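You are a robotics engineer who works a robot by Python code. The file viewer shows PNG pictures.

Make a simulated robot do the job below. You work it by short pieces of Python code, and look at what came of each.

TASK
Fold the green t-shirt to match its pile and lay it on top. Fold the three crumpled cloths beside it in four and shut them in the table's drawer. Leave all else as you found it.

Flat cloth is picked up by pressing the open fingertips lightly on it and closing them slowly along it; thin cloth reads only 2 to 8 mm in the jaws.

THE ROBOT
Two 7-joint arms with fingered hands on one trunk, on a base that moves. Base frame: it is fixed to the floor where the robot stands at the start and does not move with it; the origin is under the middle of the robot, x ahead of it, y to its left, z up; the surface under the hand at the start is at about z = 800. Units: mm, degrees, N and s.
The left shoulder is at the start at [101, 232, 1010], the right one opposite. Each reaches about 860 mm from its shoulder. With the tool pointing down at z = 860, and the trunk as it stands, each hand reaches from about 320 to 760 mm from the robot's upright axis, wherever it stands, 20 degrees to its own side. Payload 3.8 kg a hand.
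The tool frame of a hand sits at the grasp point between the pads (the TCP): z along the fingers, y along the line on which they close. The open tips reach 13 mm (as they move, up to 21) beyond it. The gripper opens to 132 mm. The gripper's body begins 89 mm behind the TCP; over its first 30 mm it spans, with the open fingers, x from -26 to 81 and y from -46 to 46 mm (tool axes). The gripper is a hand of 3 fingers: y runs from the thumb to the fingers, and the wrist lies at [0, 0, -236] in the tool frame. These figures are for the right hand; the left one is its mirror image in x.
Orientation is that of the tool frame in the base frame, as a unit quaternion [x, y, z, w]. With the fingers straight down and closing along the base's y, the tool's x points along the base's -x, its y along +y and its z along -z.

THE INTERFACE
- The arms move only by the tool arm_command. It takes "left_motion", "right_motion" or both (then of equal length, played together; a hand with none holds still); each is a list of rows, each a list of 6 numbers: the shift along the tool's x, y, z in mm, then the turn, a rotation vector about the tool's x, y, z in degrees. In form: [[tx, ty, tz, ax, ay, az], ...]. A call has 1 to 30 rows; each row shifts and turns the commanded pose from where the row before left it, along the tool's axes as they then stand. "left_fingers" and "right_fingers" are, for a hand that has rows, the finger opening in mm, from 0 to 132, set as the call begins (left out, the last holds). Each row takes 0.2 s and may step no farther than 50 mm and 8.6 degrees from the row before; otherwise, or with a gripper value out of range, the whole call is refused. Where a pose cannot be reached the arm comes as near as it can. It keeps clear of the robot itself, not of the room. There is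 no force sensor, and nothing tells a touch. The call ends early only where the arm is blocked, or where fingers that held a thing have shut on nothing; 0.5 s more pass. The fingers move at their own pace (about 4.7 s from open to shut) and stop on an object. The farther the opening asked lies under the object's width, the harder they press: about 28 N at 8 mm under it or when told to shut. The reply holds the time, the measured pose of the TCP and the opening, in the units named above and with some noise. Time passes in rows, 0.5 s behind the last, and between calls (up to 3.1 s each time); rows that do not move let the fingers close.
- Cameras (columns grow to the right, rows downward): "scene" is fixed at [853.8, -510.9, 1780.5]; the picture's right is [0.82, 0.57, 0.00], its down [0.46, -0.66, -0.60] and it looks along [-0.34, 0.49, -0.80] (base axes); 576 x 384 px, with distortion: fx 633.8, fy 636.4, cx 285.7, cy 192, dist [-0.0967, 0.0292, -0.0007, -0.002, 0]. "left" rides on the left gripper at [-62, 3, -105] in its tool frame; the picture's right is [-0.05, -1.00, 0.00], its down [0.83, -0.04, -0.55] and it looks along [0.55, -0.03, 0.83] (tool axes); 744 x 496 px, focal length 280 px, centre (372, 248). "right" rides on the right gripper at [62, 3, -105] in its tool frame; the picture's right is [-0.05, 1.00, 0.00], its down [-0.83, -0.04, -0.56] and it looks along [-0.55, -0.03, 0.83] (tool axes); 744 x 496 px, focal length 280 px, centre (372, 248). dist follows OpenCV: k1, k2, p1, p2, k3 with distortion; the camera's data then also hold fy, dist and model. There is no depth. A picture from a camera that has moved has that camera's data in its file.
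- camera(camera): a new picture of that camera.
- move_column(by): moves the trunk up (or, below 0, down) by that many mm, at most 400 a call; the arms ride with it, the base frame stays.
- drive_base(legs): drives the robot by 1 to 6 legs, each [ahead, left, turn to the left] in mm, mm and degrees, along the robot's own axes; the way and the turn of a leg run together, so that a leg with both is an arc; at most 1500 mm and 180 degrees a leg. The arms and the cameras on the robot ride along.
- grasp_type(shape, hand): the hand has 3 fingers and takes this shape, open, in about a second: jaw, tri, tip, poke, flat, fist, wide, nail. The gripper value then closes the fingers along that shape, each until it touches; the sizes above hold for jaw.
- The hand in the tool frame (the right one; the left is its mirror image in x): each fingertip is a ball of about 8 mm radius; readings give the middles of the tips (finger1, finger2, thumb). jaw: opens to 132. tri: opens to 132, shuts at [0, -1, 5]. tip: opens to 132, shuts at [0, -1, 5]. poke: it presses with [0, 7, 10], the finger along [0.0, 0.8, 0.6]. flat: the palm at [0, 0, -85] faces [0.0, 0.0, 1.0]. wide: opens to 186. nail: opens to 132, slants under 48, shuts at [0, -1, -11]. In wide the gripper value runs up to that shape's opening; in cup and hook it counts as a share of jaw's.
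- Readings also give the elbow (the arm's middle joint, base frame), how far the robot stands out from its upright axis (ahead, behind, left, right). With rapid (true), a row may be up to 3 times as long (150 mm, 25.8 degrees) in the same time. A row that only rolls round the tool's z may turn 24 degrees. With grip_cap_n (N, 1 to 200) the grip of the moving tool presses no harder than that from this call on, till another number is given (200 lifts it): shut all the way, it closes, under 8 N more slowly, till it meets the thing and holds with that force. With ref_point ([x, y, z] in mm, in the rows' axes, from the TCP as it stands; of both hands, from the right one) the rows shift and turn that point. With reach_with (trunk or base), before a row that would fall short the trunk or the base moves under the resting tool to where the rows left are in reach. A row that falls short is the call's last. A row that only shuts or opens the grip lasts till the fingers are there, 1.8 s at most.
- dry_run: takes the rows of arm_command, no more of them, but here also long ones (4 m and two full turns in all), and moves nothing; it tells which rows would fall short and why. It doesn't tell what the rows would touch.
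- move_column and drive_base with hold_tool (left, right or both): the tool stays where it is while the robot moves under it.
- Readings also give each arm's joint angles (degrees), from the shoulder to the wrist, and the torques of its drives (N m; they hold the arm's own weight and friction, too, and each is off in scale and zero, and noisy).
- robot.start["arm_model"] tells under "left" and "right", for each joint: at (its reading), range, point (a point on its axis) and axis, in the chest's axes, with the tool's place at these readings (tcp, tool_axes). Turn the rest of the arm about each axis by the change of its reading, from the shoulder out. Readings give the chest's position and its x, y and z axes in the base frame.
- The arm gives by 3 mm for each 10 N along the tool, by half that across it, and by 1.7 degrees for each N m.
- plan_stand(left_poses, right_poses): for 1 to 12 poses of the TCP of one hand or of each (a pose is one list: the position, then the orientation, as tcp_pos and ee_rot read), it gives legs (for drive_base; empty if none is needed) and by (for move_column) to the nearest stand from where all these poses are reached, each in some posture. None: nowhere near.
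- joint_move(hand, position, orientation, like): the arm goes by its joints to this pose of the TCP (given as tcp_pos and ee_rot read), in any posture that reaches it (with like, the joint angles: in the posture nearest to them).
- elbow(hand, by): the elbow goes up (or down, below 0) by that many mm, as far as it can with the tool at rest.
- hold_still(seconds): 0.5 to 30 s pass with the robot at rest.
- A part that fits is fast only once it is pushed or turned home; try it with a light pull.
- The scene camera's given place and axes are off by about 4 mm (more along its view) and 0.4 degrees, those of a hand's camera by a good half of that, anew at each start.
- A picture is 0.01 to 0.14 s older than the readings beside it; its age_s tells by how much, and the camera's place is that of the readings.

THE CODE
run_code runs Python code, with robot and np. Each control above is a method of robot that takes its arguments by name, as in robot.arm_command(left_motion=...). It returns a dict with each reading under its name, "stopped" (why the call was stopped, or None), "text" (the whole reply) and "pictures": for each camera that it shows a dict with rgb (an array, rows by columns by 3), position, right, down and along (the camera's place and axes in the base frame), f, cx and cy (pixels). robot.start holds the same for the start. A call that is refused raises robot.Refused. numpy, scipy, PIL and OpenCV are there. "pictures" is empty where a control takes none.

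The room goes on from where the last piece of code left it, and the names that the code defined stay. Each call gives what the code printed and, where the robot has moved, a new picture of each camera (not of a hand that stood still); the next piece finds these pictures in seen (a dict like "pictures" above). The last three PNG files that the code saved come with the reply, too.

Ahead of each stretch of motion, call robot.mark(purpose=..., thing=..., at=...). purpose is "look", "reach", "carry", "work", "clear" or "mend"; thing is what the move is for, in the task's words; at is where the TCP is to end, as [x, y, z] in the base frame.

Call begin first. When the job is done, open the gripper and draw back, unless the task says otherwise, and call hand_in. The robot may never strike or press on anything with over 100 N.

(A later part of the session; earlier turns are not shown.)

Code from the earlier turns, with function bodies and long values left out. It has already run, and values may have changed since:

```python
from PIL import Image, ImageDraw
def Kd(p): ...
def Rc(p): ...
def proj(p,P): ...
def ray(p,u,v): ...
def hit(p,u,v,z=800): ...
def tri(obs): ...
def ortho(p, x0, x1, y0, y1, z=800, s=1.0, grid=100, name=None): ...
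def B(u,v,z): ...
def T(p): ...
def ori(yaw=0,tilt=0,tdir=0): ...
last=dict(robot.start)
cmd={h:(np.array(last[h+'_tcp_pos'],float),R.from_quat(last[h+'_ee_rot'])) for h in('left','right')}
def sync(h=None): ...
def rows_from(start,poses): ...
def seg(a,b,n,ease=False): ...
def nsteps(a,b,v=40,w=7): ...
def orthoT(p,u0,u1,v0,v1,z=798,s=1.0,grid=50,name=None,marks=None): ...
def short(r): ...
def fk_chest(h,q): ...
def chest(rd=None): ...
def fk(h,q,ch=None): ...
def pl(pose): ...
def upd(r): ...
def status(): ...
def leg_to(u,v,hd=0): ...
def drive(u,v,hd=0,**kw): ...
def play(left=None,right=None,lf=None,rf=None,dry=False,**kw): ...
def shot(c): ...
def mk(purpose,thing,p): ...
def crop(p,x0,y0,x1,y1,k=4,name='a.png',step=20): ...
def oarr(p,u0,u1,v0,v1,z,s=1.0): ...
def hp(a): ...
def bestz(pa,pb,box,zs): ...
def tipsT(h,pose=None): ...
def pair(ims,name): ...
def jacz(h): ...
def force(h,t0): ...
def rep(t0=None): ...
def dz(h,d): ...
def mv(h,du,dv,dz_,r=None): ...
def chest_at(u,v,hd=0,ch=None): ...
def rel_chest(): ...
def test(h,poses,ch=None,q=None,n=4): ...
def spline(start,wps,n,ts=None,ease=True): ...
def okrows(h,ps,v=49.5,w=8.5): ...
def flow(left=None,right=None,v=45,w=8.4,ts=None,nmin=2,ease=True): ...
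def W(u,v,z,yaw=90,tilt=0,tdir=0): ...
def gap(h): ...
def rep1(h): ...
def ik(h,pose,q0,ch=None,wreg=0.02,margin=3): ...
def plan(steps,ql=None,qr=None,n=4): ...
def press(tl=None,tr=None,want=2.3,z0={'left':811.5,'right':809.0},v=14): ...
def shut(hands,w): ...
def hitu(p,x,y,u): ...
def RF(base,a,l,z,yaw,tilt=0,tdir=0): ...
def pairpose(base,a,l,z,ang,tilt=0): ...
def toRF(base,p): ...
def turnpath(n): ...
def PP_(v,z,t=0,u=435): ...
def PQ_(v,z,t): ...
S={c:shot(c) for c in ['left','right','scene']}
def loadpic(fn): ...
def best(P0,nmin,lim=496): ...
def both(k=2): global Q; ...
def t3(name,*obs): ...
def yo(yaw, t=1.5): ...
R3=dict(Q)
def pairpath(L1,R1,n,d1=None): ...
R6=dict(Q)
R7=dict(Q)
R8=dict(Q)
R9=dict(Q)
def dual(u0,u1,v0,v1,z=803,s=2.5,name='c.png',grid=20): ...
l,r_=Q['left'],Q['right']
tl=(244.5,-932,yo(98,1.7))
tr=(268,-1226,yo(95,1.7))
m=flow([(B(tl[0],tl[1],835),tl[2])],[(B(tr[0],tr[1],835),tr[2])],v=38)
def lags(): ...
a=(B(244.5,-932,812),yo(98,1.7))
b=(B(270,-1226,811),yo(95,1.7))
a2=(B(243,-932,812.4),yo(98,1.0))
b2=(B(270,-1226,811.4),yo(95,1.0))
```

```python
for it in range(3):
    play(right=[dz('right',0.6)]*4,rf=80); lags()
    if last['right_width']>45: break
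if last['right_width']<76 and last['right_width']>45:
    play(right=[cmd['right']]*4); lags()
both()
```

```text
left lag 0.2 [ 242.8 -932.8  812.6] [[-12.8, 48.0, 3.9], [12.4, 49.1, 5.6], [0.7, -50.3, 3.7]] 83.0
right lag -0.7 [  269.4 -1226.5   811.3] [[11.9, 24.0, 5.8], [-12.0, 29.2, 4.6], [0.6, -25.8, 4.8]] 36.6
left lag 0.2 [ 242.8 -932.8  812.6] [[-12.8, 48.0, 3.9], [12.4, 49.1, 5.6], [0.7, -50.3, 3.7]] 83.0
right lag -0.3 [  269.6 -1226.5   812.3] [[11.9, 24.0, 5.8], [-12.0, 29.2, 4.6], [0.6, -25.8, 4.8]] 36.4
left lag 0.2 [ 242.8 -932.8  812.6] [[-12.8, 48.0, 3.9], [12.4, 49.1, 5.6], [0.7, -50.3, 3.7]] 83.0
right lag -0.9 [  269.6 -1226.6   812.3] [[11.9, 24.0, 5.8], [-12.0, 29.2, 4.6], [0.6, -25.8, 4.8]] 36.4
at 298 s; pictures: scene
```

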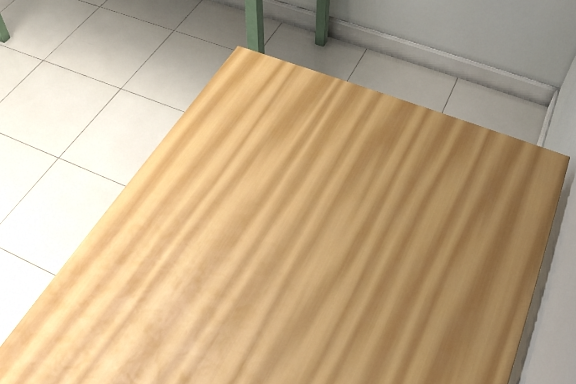

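```python
Image.fromarray(Q['right']['rgb']).resize((1488,992),Image.BICUBIC).save('a.png')
print(last['text'][:1500])
```

```text
time: 0.0
left_tcp_pos: [539.9, 242.6, 992.6]
left_ee_rot: [-0.002, 1.0, 0.0, -0.003]
left_width: 131.9
left_shape: jaw
left_fingertips: [[-12.2, 74.3, 4.8], [12.4, 74.0, 5.3], [0.4, -74.8, 4.3]]
left_joint angles: [152.5, 74.5, -96.4, 86.8, -62.7, 100.6, -46.2]
left_joint torques: [9.59, -1.16, 7.04, -2.99, -0.07, 0.03, -0.12]
left_elbow: [313.2, 424.1, 1162.1]
right_tcp_pos: [536.7, -214.6, 956.9]
right_ee_rot: [0.003, 1.0, 0.001, -0.004]
right_width: 131.9
right_shape: jaw
right_fingertips: [[12.0, 73.5, 5.6], [-12.2, 73.4, 5.4], [-0.5, -75.3, 4.6]]
right_joint angles: [146.4, 73.1, -91.8, 91.7, -64.9, 97.3, 139.7]
right_joint torques: [16.82, 0.73, 4.66, -2.9, -0.08, -0.17, 0.2]
right_elbow: [327.1, -421.0, 1143.9]
trunk travel left (down, up): [-292.0, 189.0]
robot x, y, heading: [-2.7, -1.2, -0.2]
stands out: [630.0, 290.0, 500.0, 500.0]
chest position: [56.2, -0.1, 994.9]
chest axes: [[0.8391, 0.0, -0.544], [0.0, 1.0, 0.0], [0.544, 0.0, 0.8391]]
at 298 s; pictures: a.png
```

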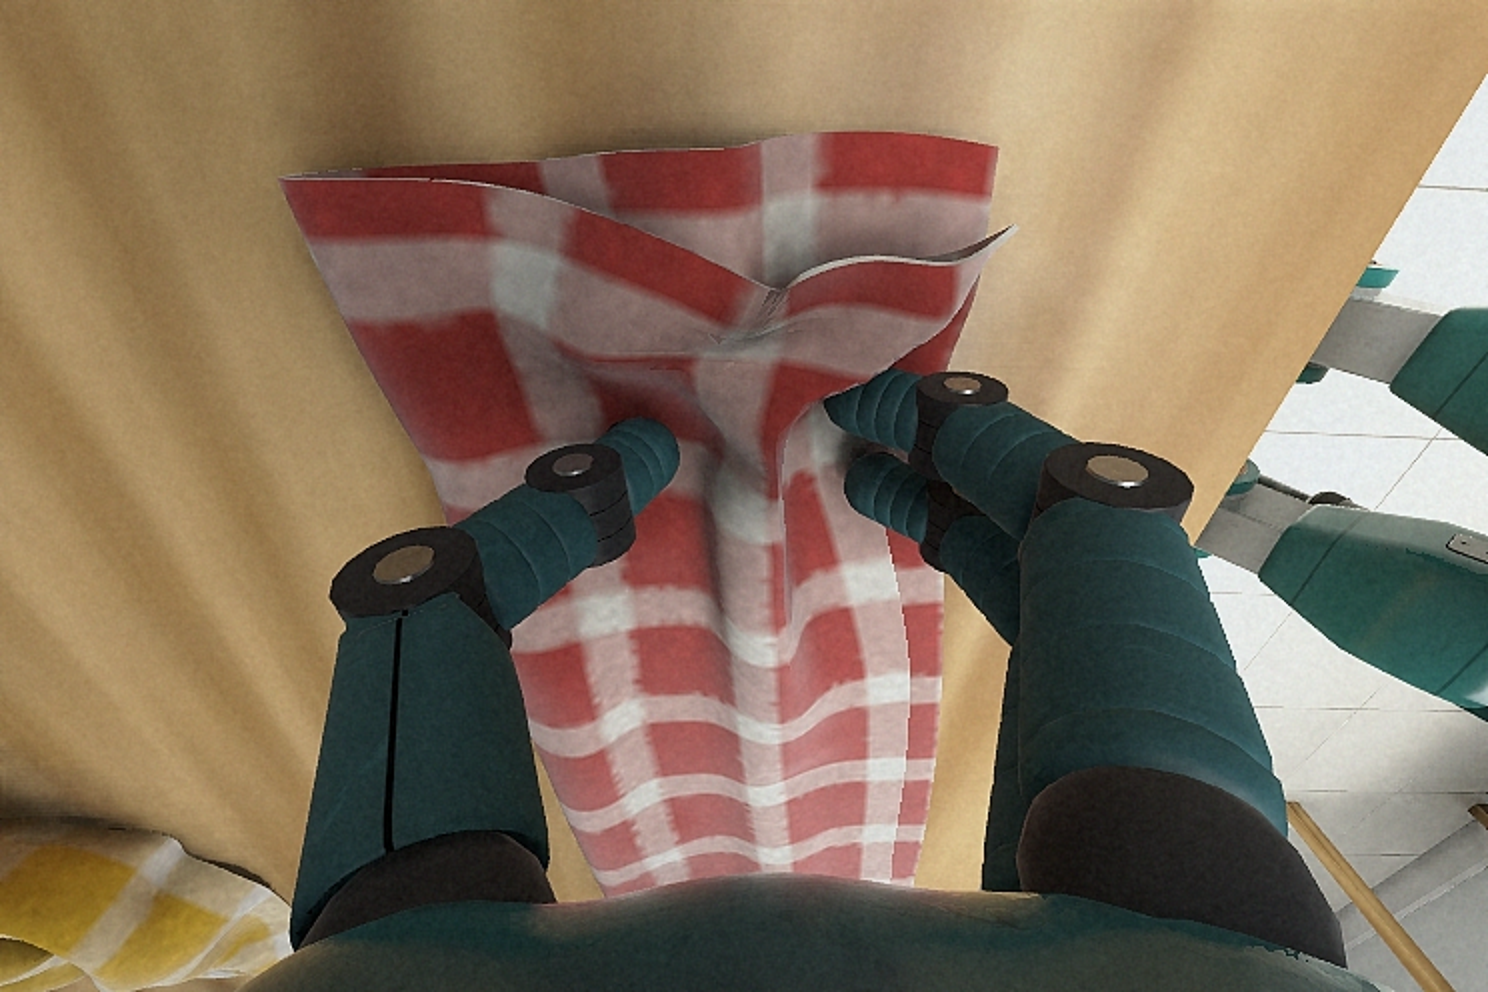

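```python
mk('mend','pleat in the red cloth',B(258,-1228,850))
play(right=[(B(268,-1226,816),yo(95,1)),(B(262,-1226,821),yo(95,1)),(B(258,-1227,833),yo(95,1)),(B(258,-1228,850),yo(95,1))],rf=37); lags()
Q['right']=shot('right')
orthoT(Q['right'],190,370,-1310,-1100,z=805,s=6,grid=10,name='a.png')
```

```text
left lag 0.1 [ 242.8 -932.8  812.5] [[-12.8, 48.0, 3.9], [12.4, 49.1, 5.6], [0.7, -50.3, 3.7]] 83.0
right lag -0.7 [  257.7 -1227.7   849.3] [[12.3, 27.1, 4.7], [-12.1, 26.4, 4.6], [0.2, -27.8, 4.3]] 38.2
at 300 s; pictures: scene, right, a.png
```

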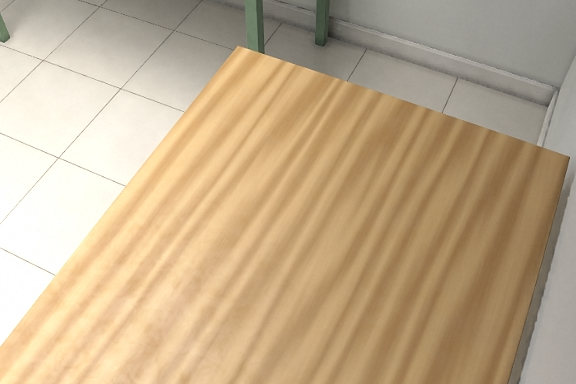

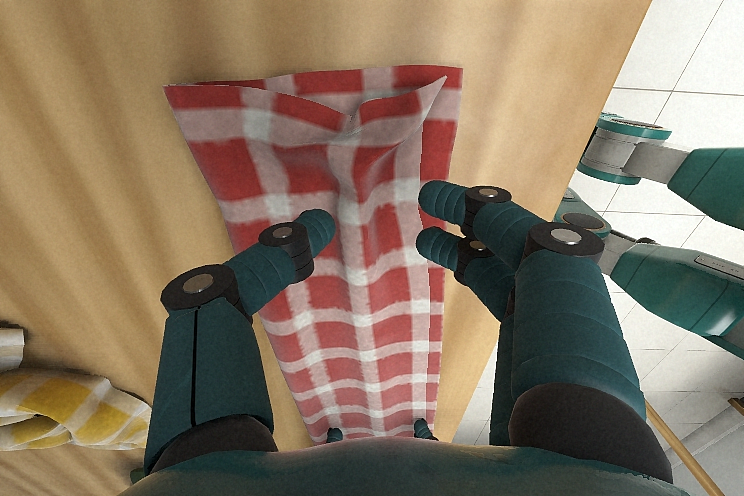

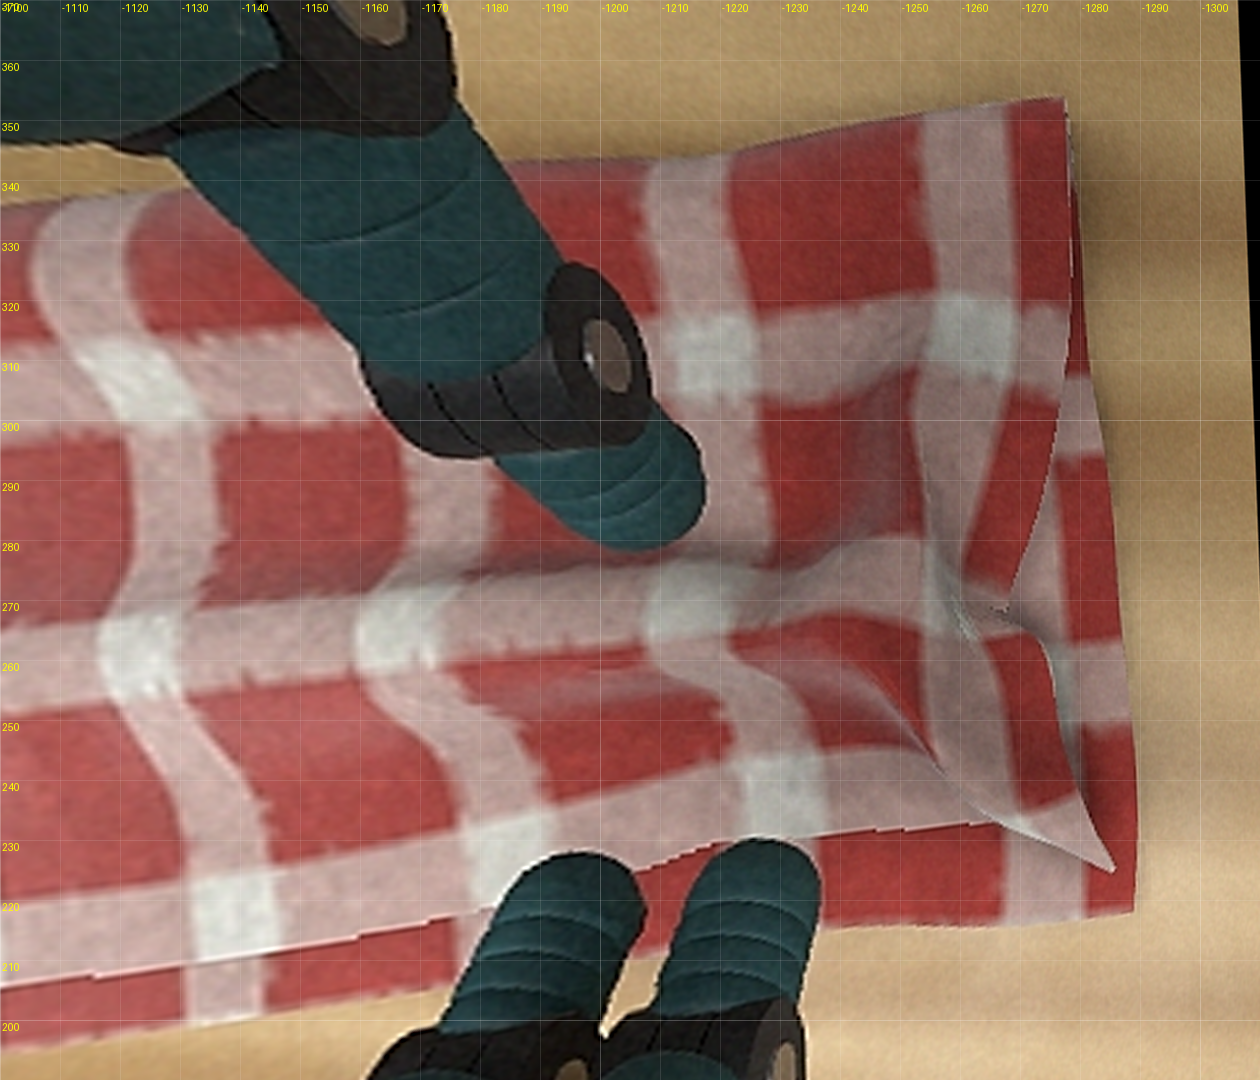

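```python
mk('work','pleat in the red cloth',B(262,-1300,815))
r=yo(95,0)
m=flow(None,[(B(259,-1180,852),r),(B(260,-1140,832),r),(B(262,-1150,816),r)],v=22)
m['right']+=seg(m['right'][-1],(B(267,-1235,814.6),r),5)+seg((B(267,-1235,814.6),r),(B(260,-1296,814.4),r),4)+[(B(259,-1303,820),r),(B(259,-1300,840),r)]
m['right']+=seg(m['right'][-1],(B(275,-1250,930),r),4,ease=True)
play(**m,rf=6); lags()
Q['right']=shot('right')
orthoT(Q['right'],160,380,-1320,-860,z=805,s=3,grid=20,name='a.png')
```

```text
left lag -0.1 [ 242.8 -932.8  812.3] [[-12.8, 48.0, 3.9], [12.4, 49.1, 5.6], [0.7, -50.3, 3.7]] 83.0
right lag -0.5 [  274.  -1249.7   929.5] [[12.0, 11.2, 5.5], [-11.6, 11.4, 4.6], [-0.5, -12.2, 3.9]] 6.1
at 305 s; pictures: scene, right, a.png
```

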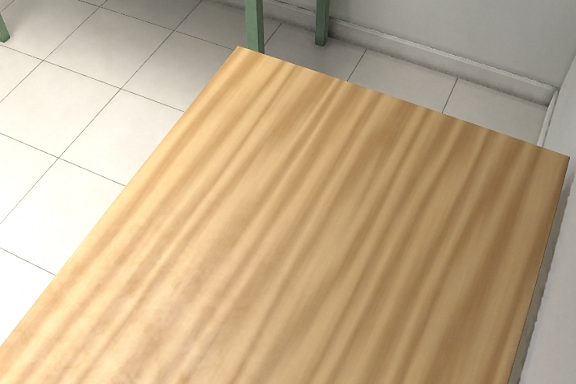

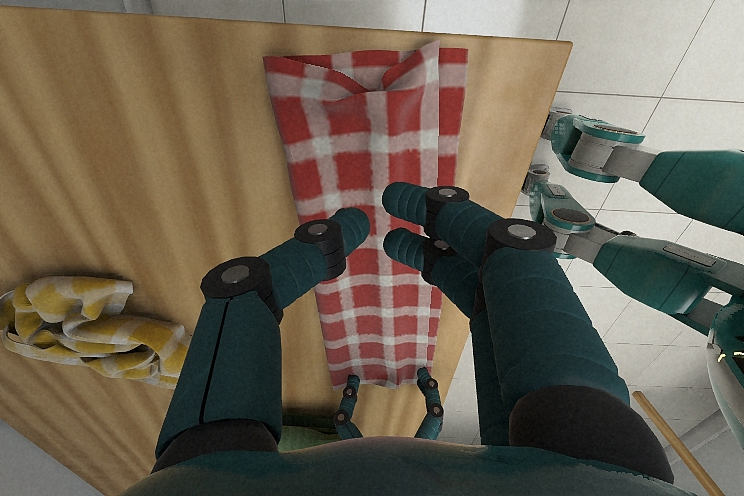

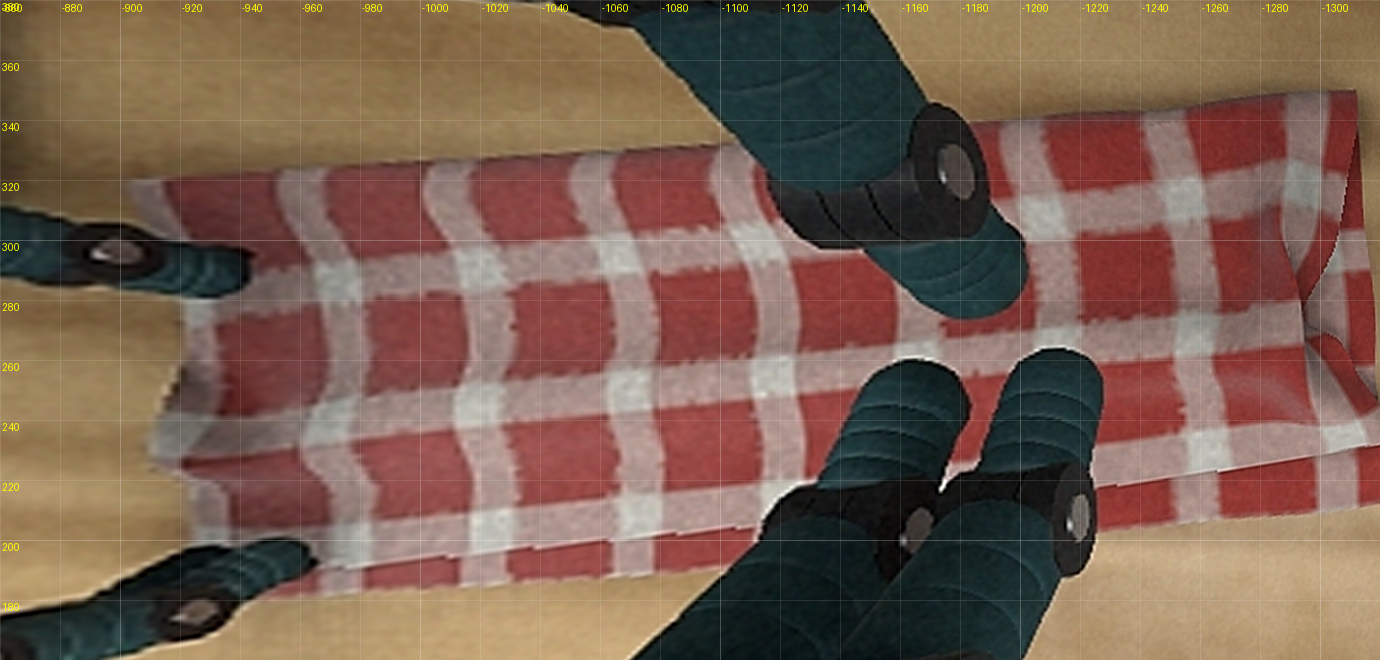

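```python
r=yo(96,1.3); b=(B(271,-1285,812.4),r)
m=flow(None,[(B(271,-1283,836),r)],v=30)
m['right']+=seg(m['right'][-1],b,5,ease=True)
play(**m,rf=52); lags()
play(right=[b]*6,rf=80); lags()
Q['right']=shot('right')
orthoT(Q['right'],180,370,-1340,-1130,z=805,s=5,grid=10,name='a.png')
```

```text
left lag 0.2 [ 242.8 -932.8  812.6] [[-11.4, 49.1, 5.3], [12.4, 49.1, 5.6], [0.7, -50.3, 3.7]] 83.0
right lag -0.6 [  270.6 -1284.2   811.8] [[12.1, 34.1, 4.7], [-11.7, 34.2, 5.2], [1.0, -36.0, 4.0]] 52.2
left lag 0.2 [ 242.8 -932.8  812.6] [[-11.4, 49.1, 5.3], [12.4, 49.1, 5.6], [0.7, -50.3, 3.7]] 83.0
right lag -0.5 [  270.3 -1283.9   811.9] [[11.7, 48.3, 5.7], [-11.8, 48.2, 4.9], [-0.1, -48.9, 3.8]] 80.2
at 309 s; pictures: scene, right, a.png
```

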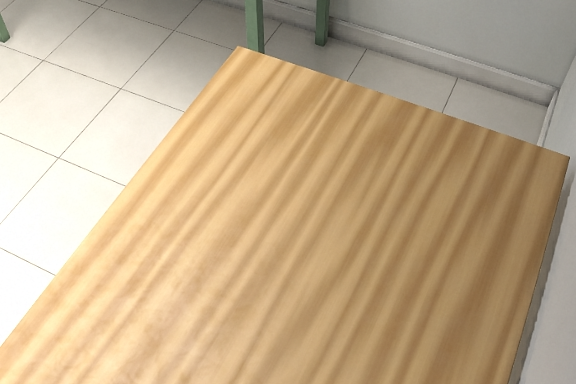

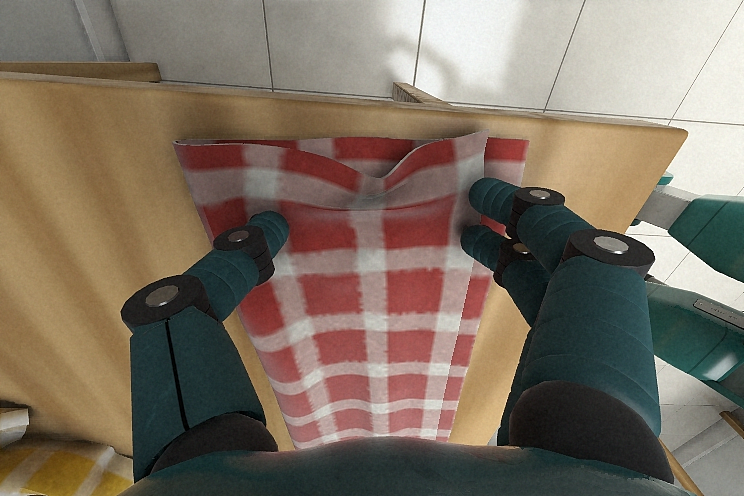

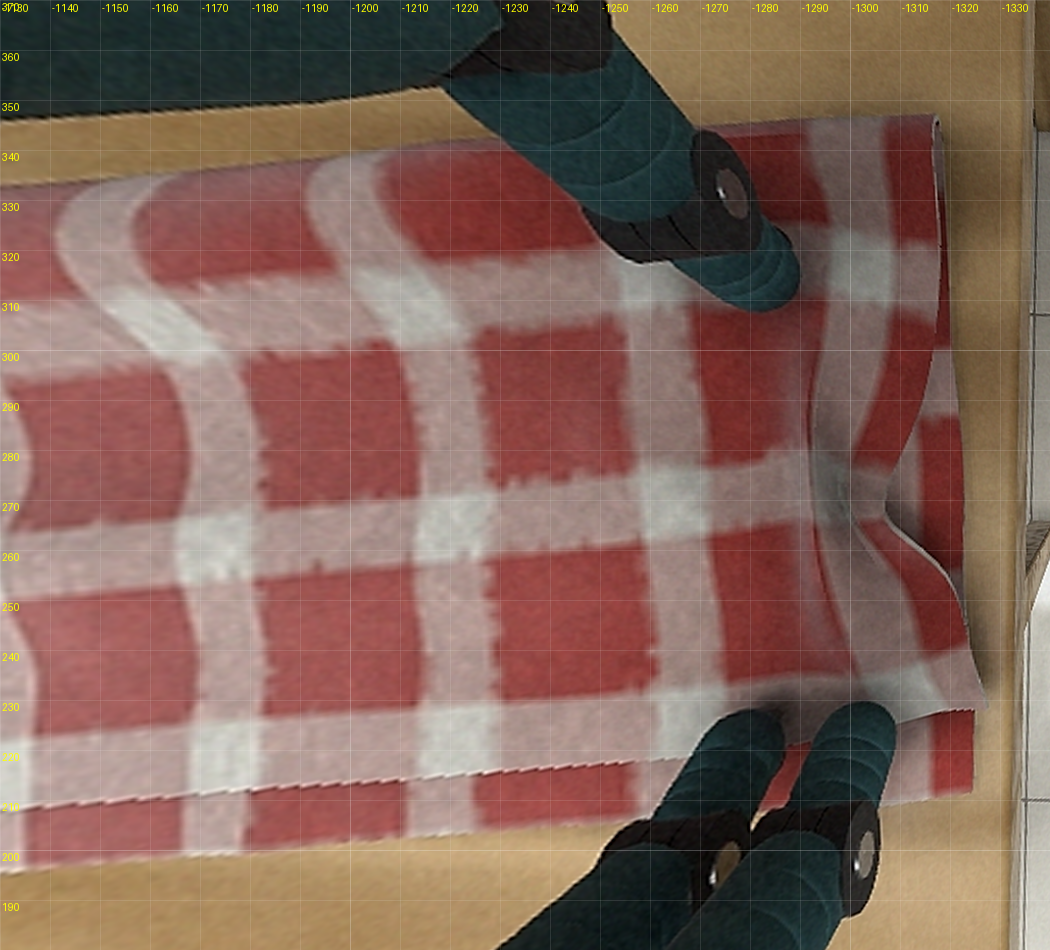

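```python
crop(R9['left'],490,125,744,375,k=5,name='a.png',step=10)
crop(R3['left'],435,0,655,160,k=6,name='b.png',step=10)
crop(R9['right'],305,335,480,445,k=8,name='c.png',step=10)
```

```text
at 309 s; pictures: a.png, b.png, c.png
```

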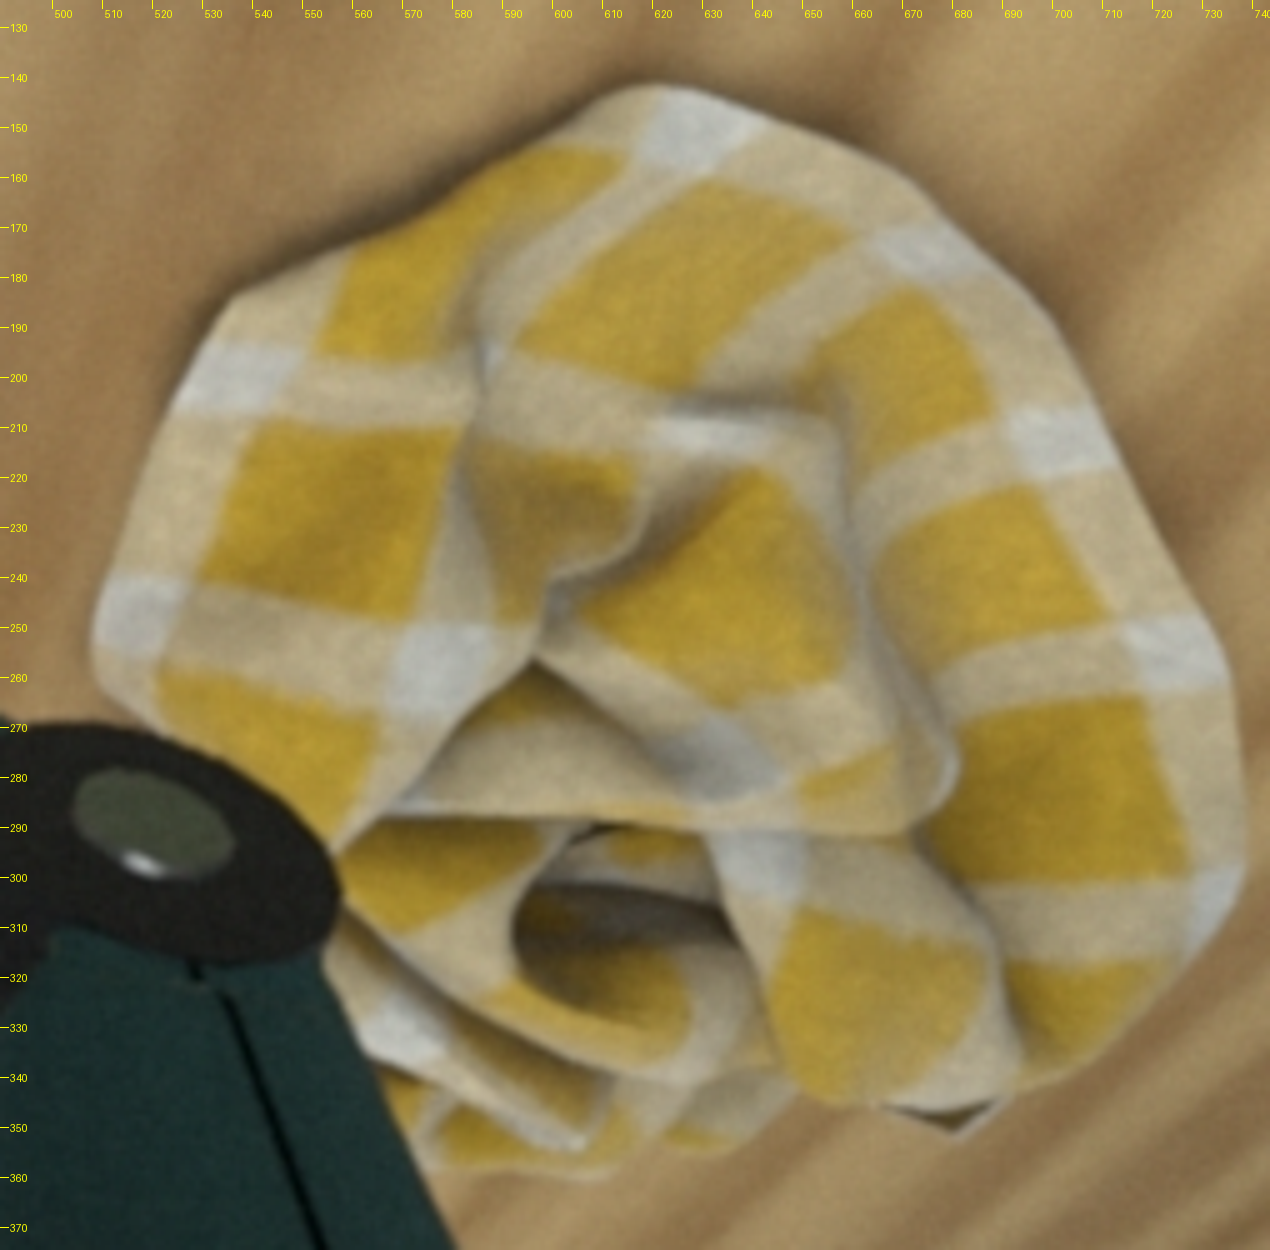

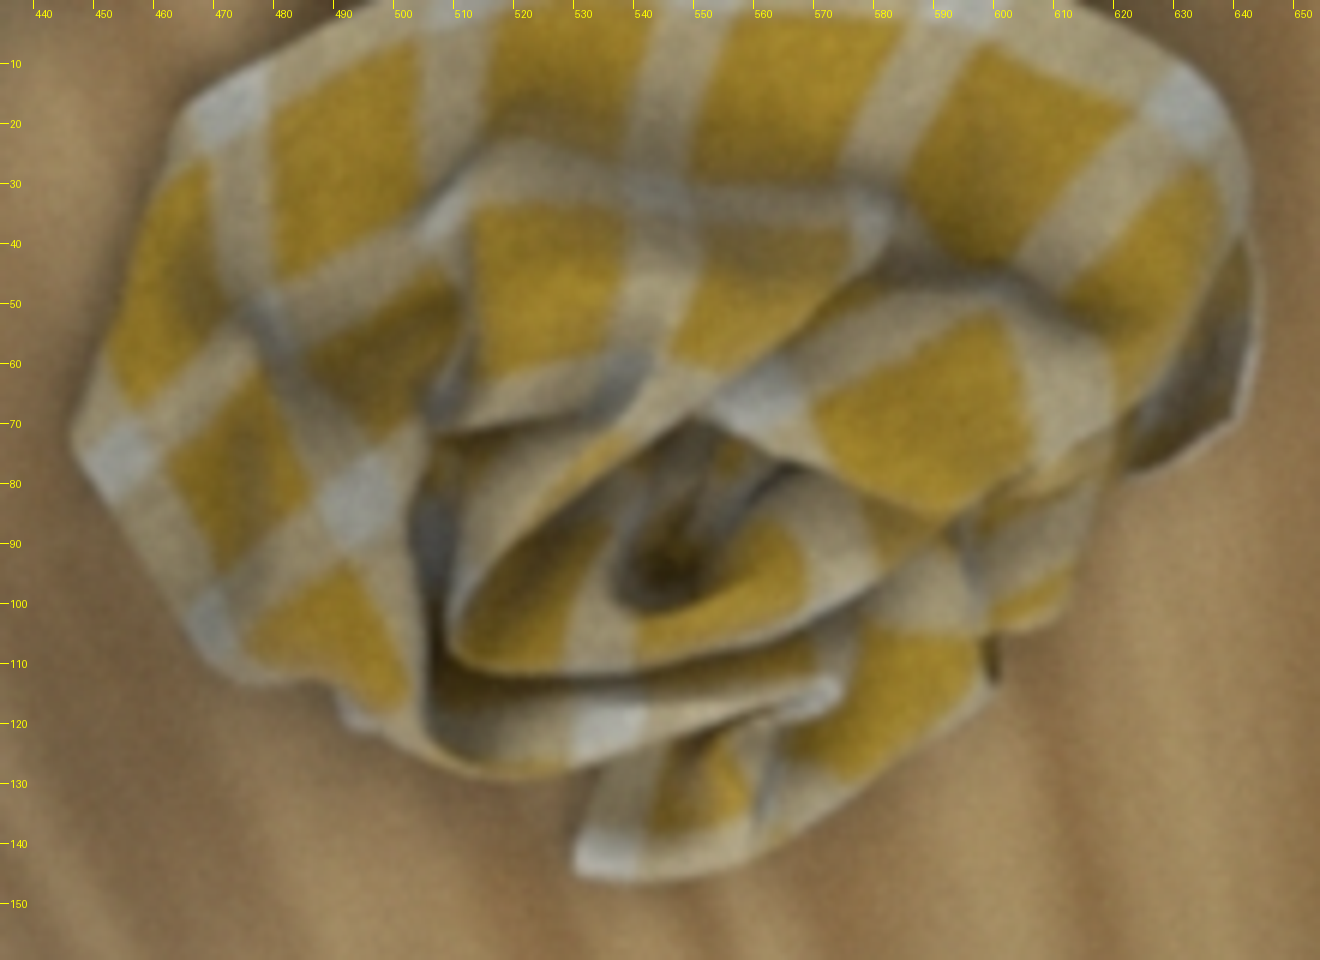

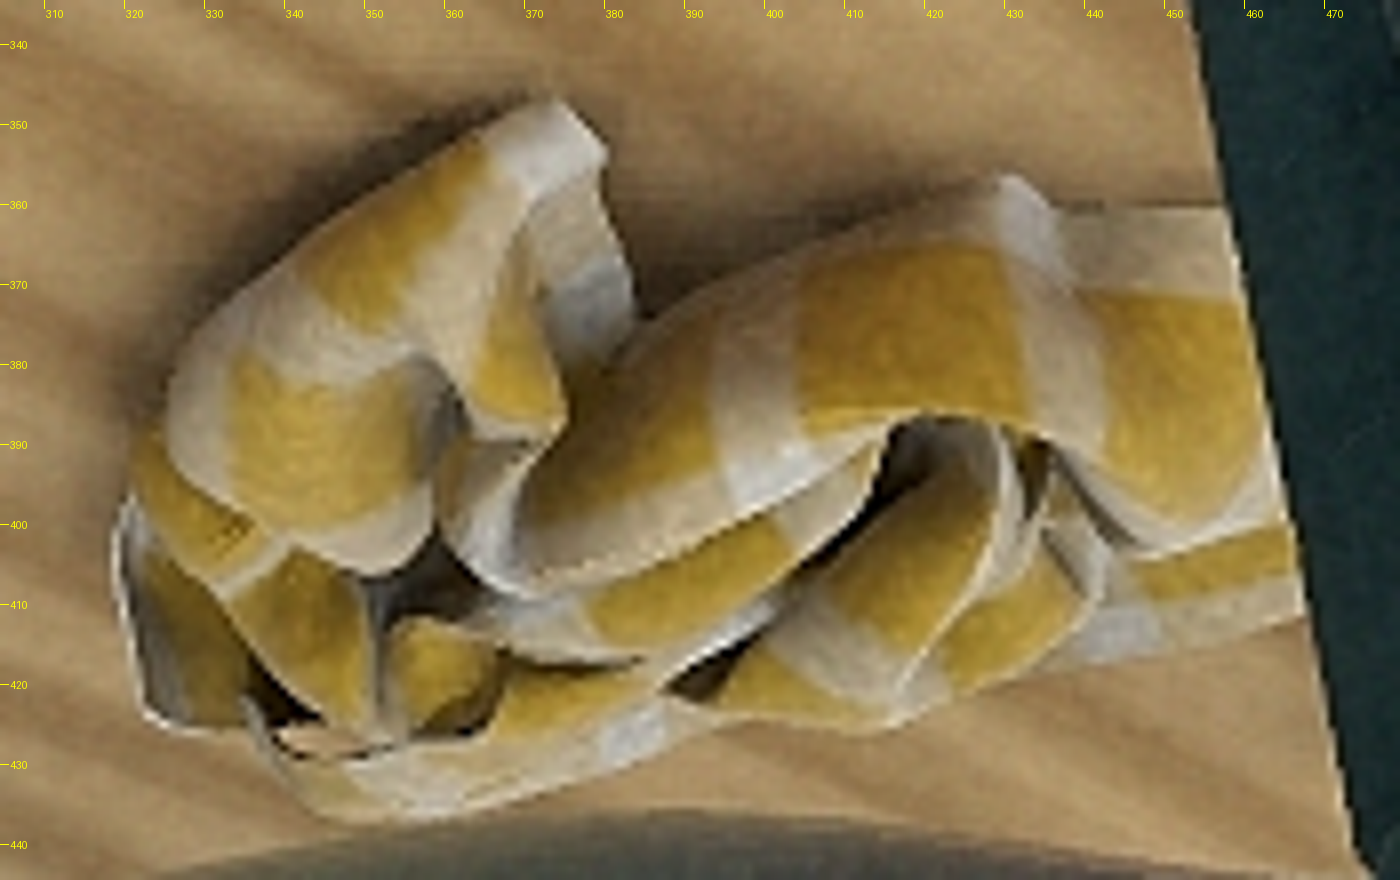

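```python
t3('flap vertex',(R3['left'],640,69),(R9['right'],323,423.5),(S['right'],358,336),(R9['left'],680,351))
t3('flap vertex (same stand)',(R9['right'],323,423.5),(R9['left'],680,351))
t3('flap v2',(R3['left'],622,78),(R9['right'],320,397),(S['right'],353,324.5))
t3('near tip',(R3['left'],530,143),(R9['right'],374,347),(S['right'],342,272))
t3('top',(R3['left'],512,108),(R9['right'],417,388),(S['right'],380,274))
a=crop(R8['right'],305,350,430,425,k=9,name=None,step=10); a.save('a.png')
crop(R7['right'],75,268,215,360,k=9,name='b.png',step=10)
crop(R6['right'],350,335,410,395,k=14,name='c.png',step=10)
```

```text
flap vertex [  686.  -1068.7   833.4] [[-5.4, 1.8], [-2.8, 1.8], [0.9, 2.5], [-4.1, -2.5]]
flap vertex (same stand) [  683.7 -1067.    834.7] [[-1.0, 2.6], [-4.0, -2.5]]
flap v2 [  684.3 -1081.1   800.2] [[-4.5, 0.9], [-2.7, 1.2], [0.6, 0.8]]
near tip [  548.7 -1090.3   791.8] [[-3.3, 0.8], [-2.1, 0.0], [0.5, 1.6]]
top [  542.6 -1016.6   816.1] [[-1.2, 2.4], [0.5, -4.4], [1.7, 3.9]]
at 309 s; pictures: a.png, b.png, c.png
```

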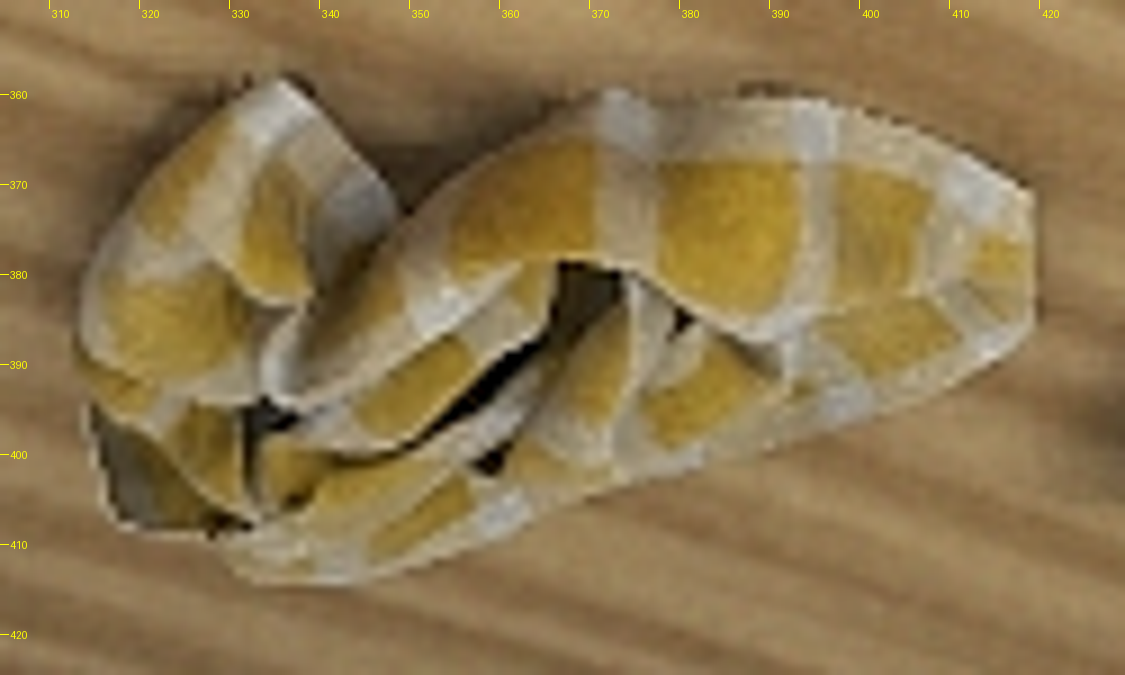

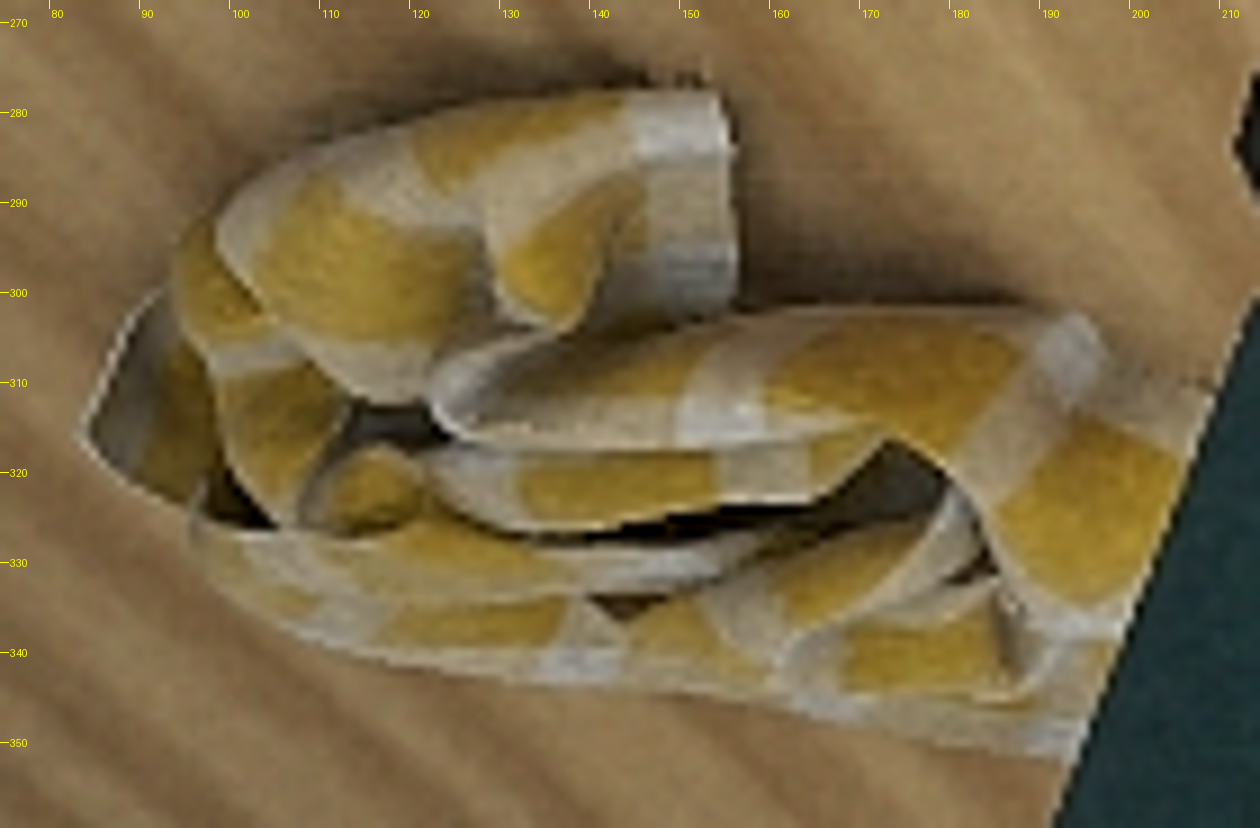

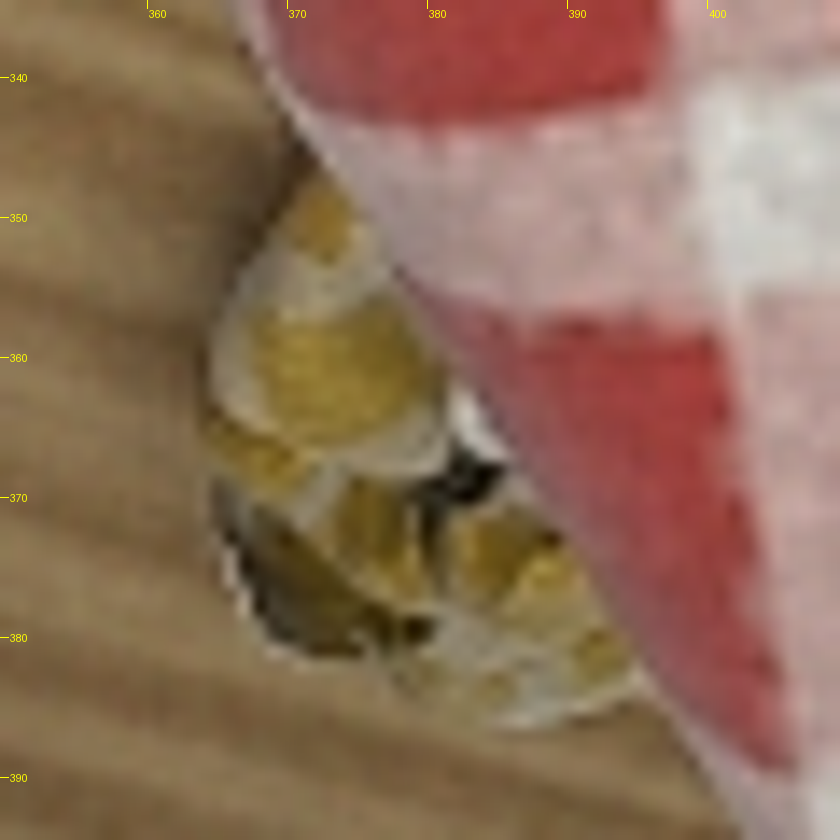

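```python
mk('clear','red cloth',B(300,-1290,980))
m=flow([W(243,-932,850,98),W(215,-915,1050,85)],[W(271,-1285,850,96),W(330,-1300,985,80,8,0)],v=42)
play(**m,lf=70,rf=40)
both(); R15=dict(Q)
dual(150,380,-1340,-880,name='a.png')
mk('reach','yellow crumpled cloth',B(686,-1070,830))
drive(-42,-850,0); status()
Rr=(B(665,-1075,915),ori(65,20,0))
m=flow(None,[Rr],v=35)
if play(**m,dry=True): play(**m); status()
both(); Y1=dict(Q)
Image.fromarray(Q['right']['rgb']).resize((1488,992),Image.BICUBIC).save('b.png')
```

```text
t 313.6 base uv [ -37.1 -854. ] hd -0.4 chest [ -13. -856. 1125.] travel [-423.0, 59.0]
left tcpT [ 462.7 -700.5 1050. ] cmd [ 462.7 -700.5 1050. ] w 69.9 q [132.  65. -93.  96. -65.  88.  52.]
right tcpT [  574.4 -1085.6   984.1] cmd [  574.4 -1085.6   984.1] w 39.6 q [123.  62. -97.  79. -74.  77.  50.]
dry: every row is in reach
t 314.8 base uv [ -36.9 -853.8] hd -0.4 chest [ -13. -856. 1126.] travel [-423.0, 59.0]
left tcpT [ 462.7 -700.7 1050.4] cmd [ 462.7 -700.5 1050. ] w 69.9 q [132.  65. -93.  96. -65.  88.  52.]
right tcpT [  664.4 -1075.5   914.9] cmd [  665. -1075.   915.] w 39.6 q [114.  52. -98.  66. -83.  61.  63.]
at 315 s; pictures: scene, right, left, a.png, b.png
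```

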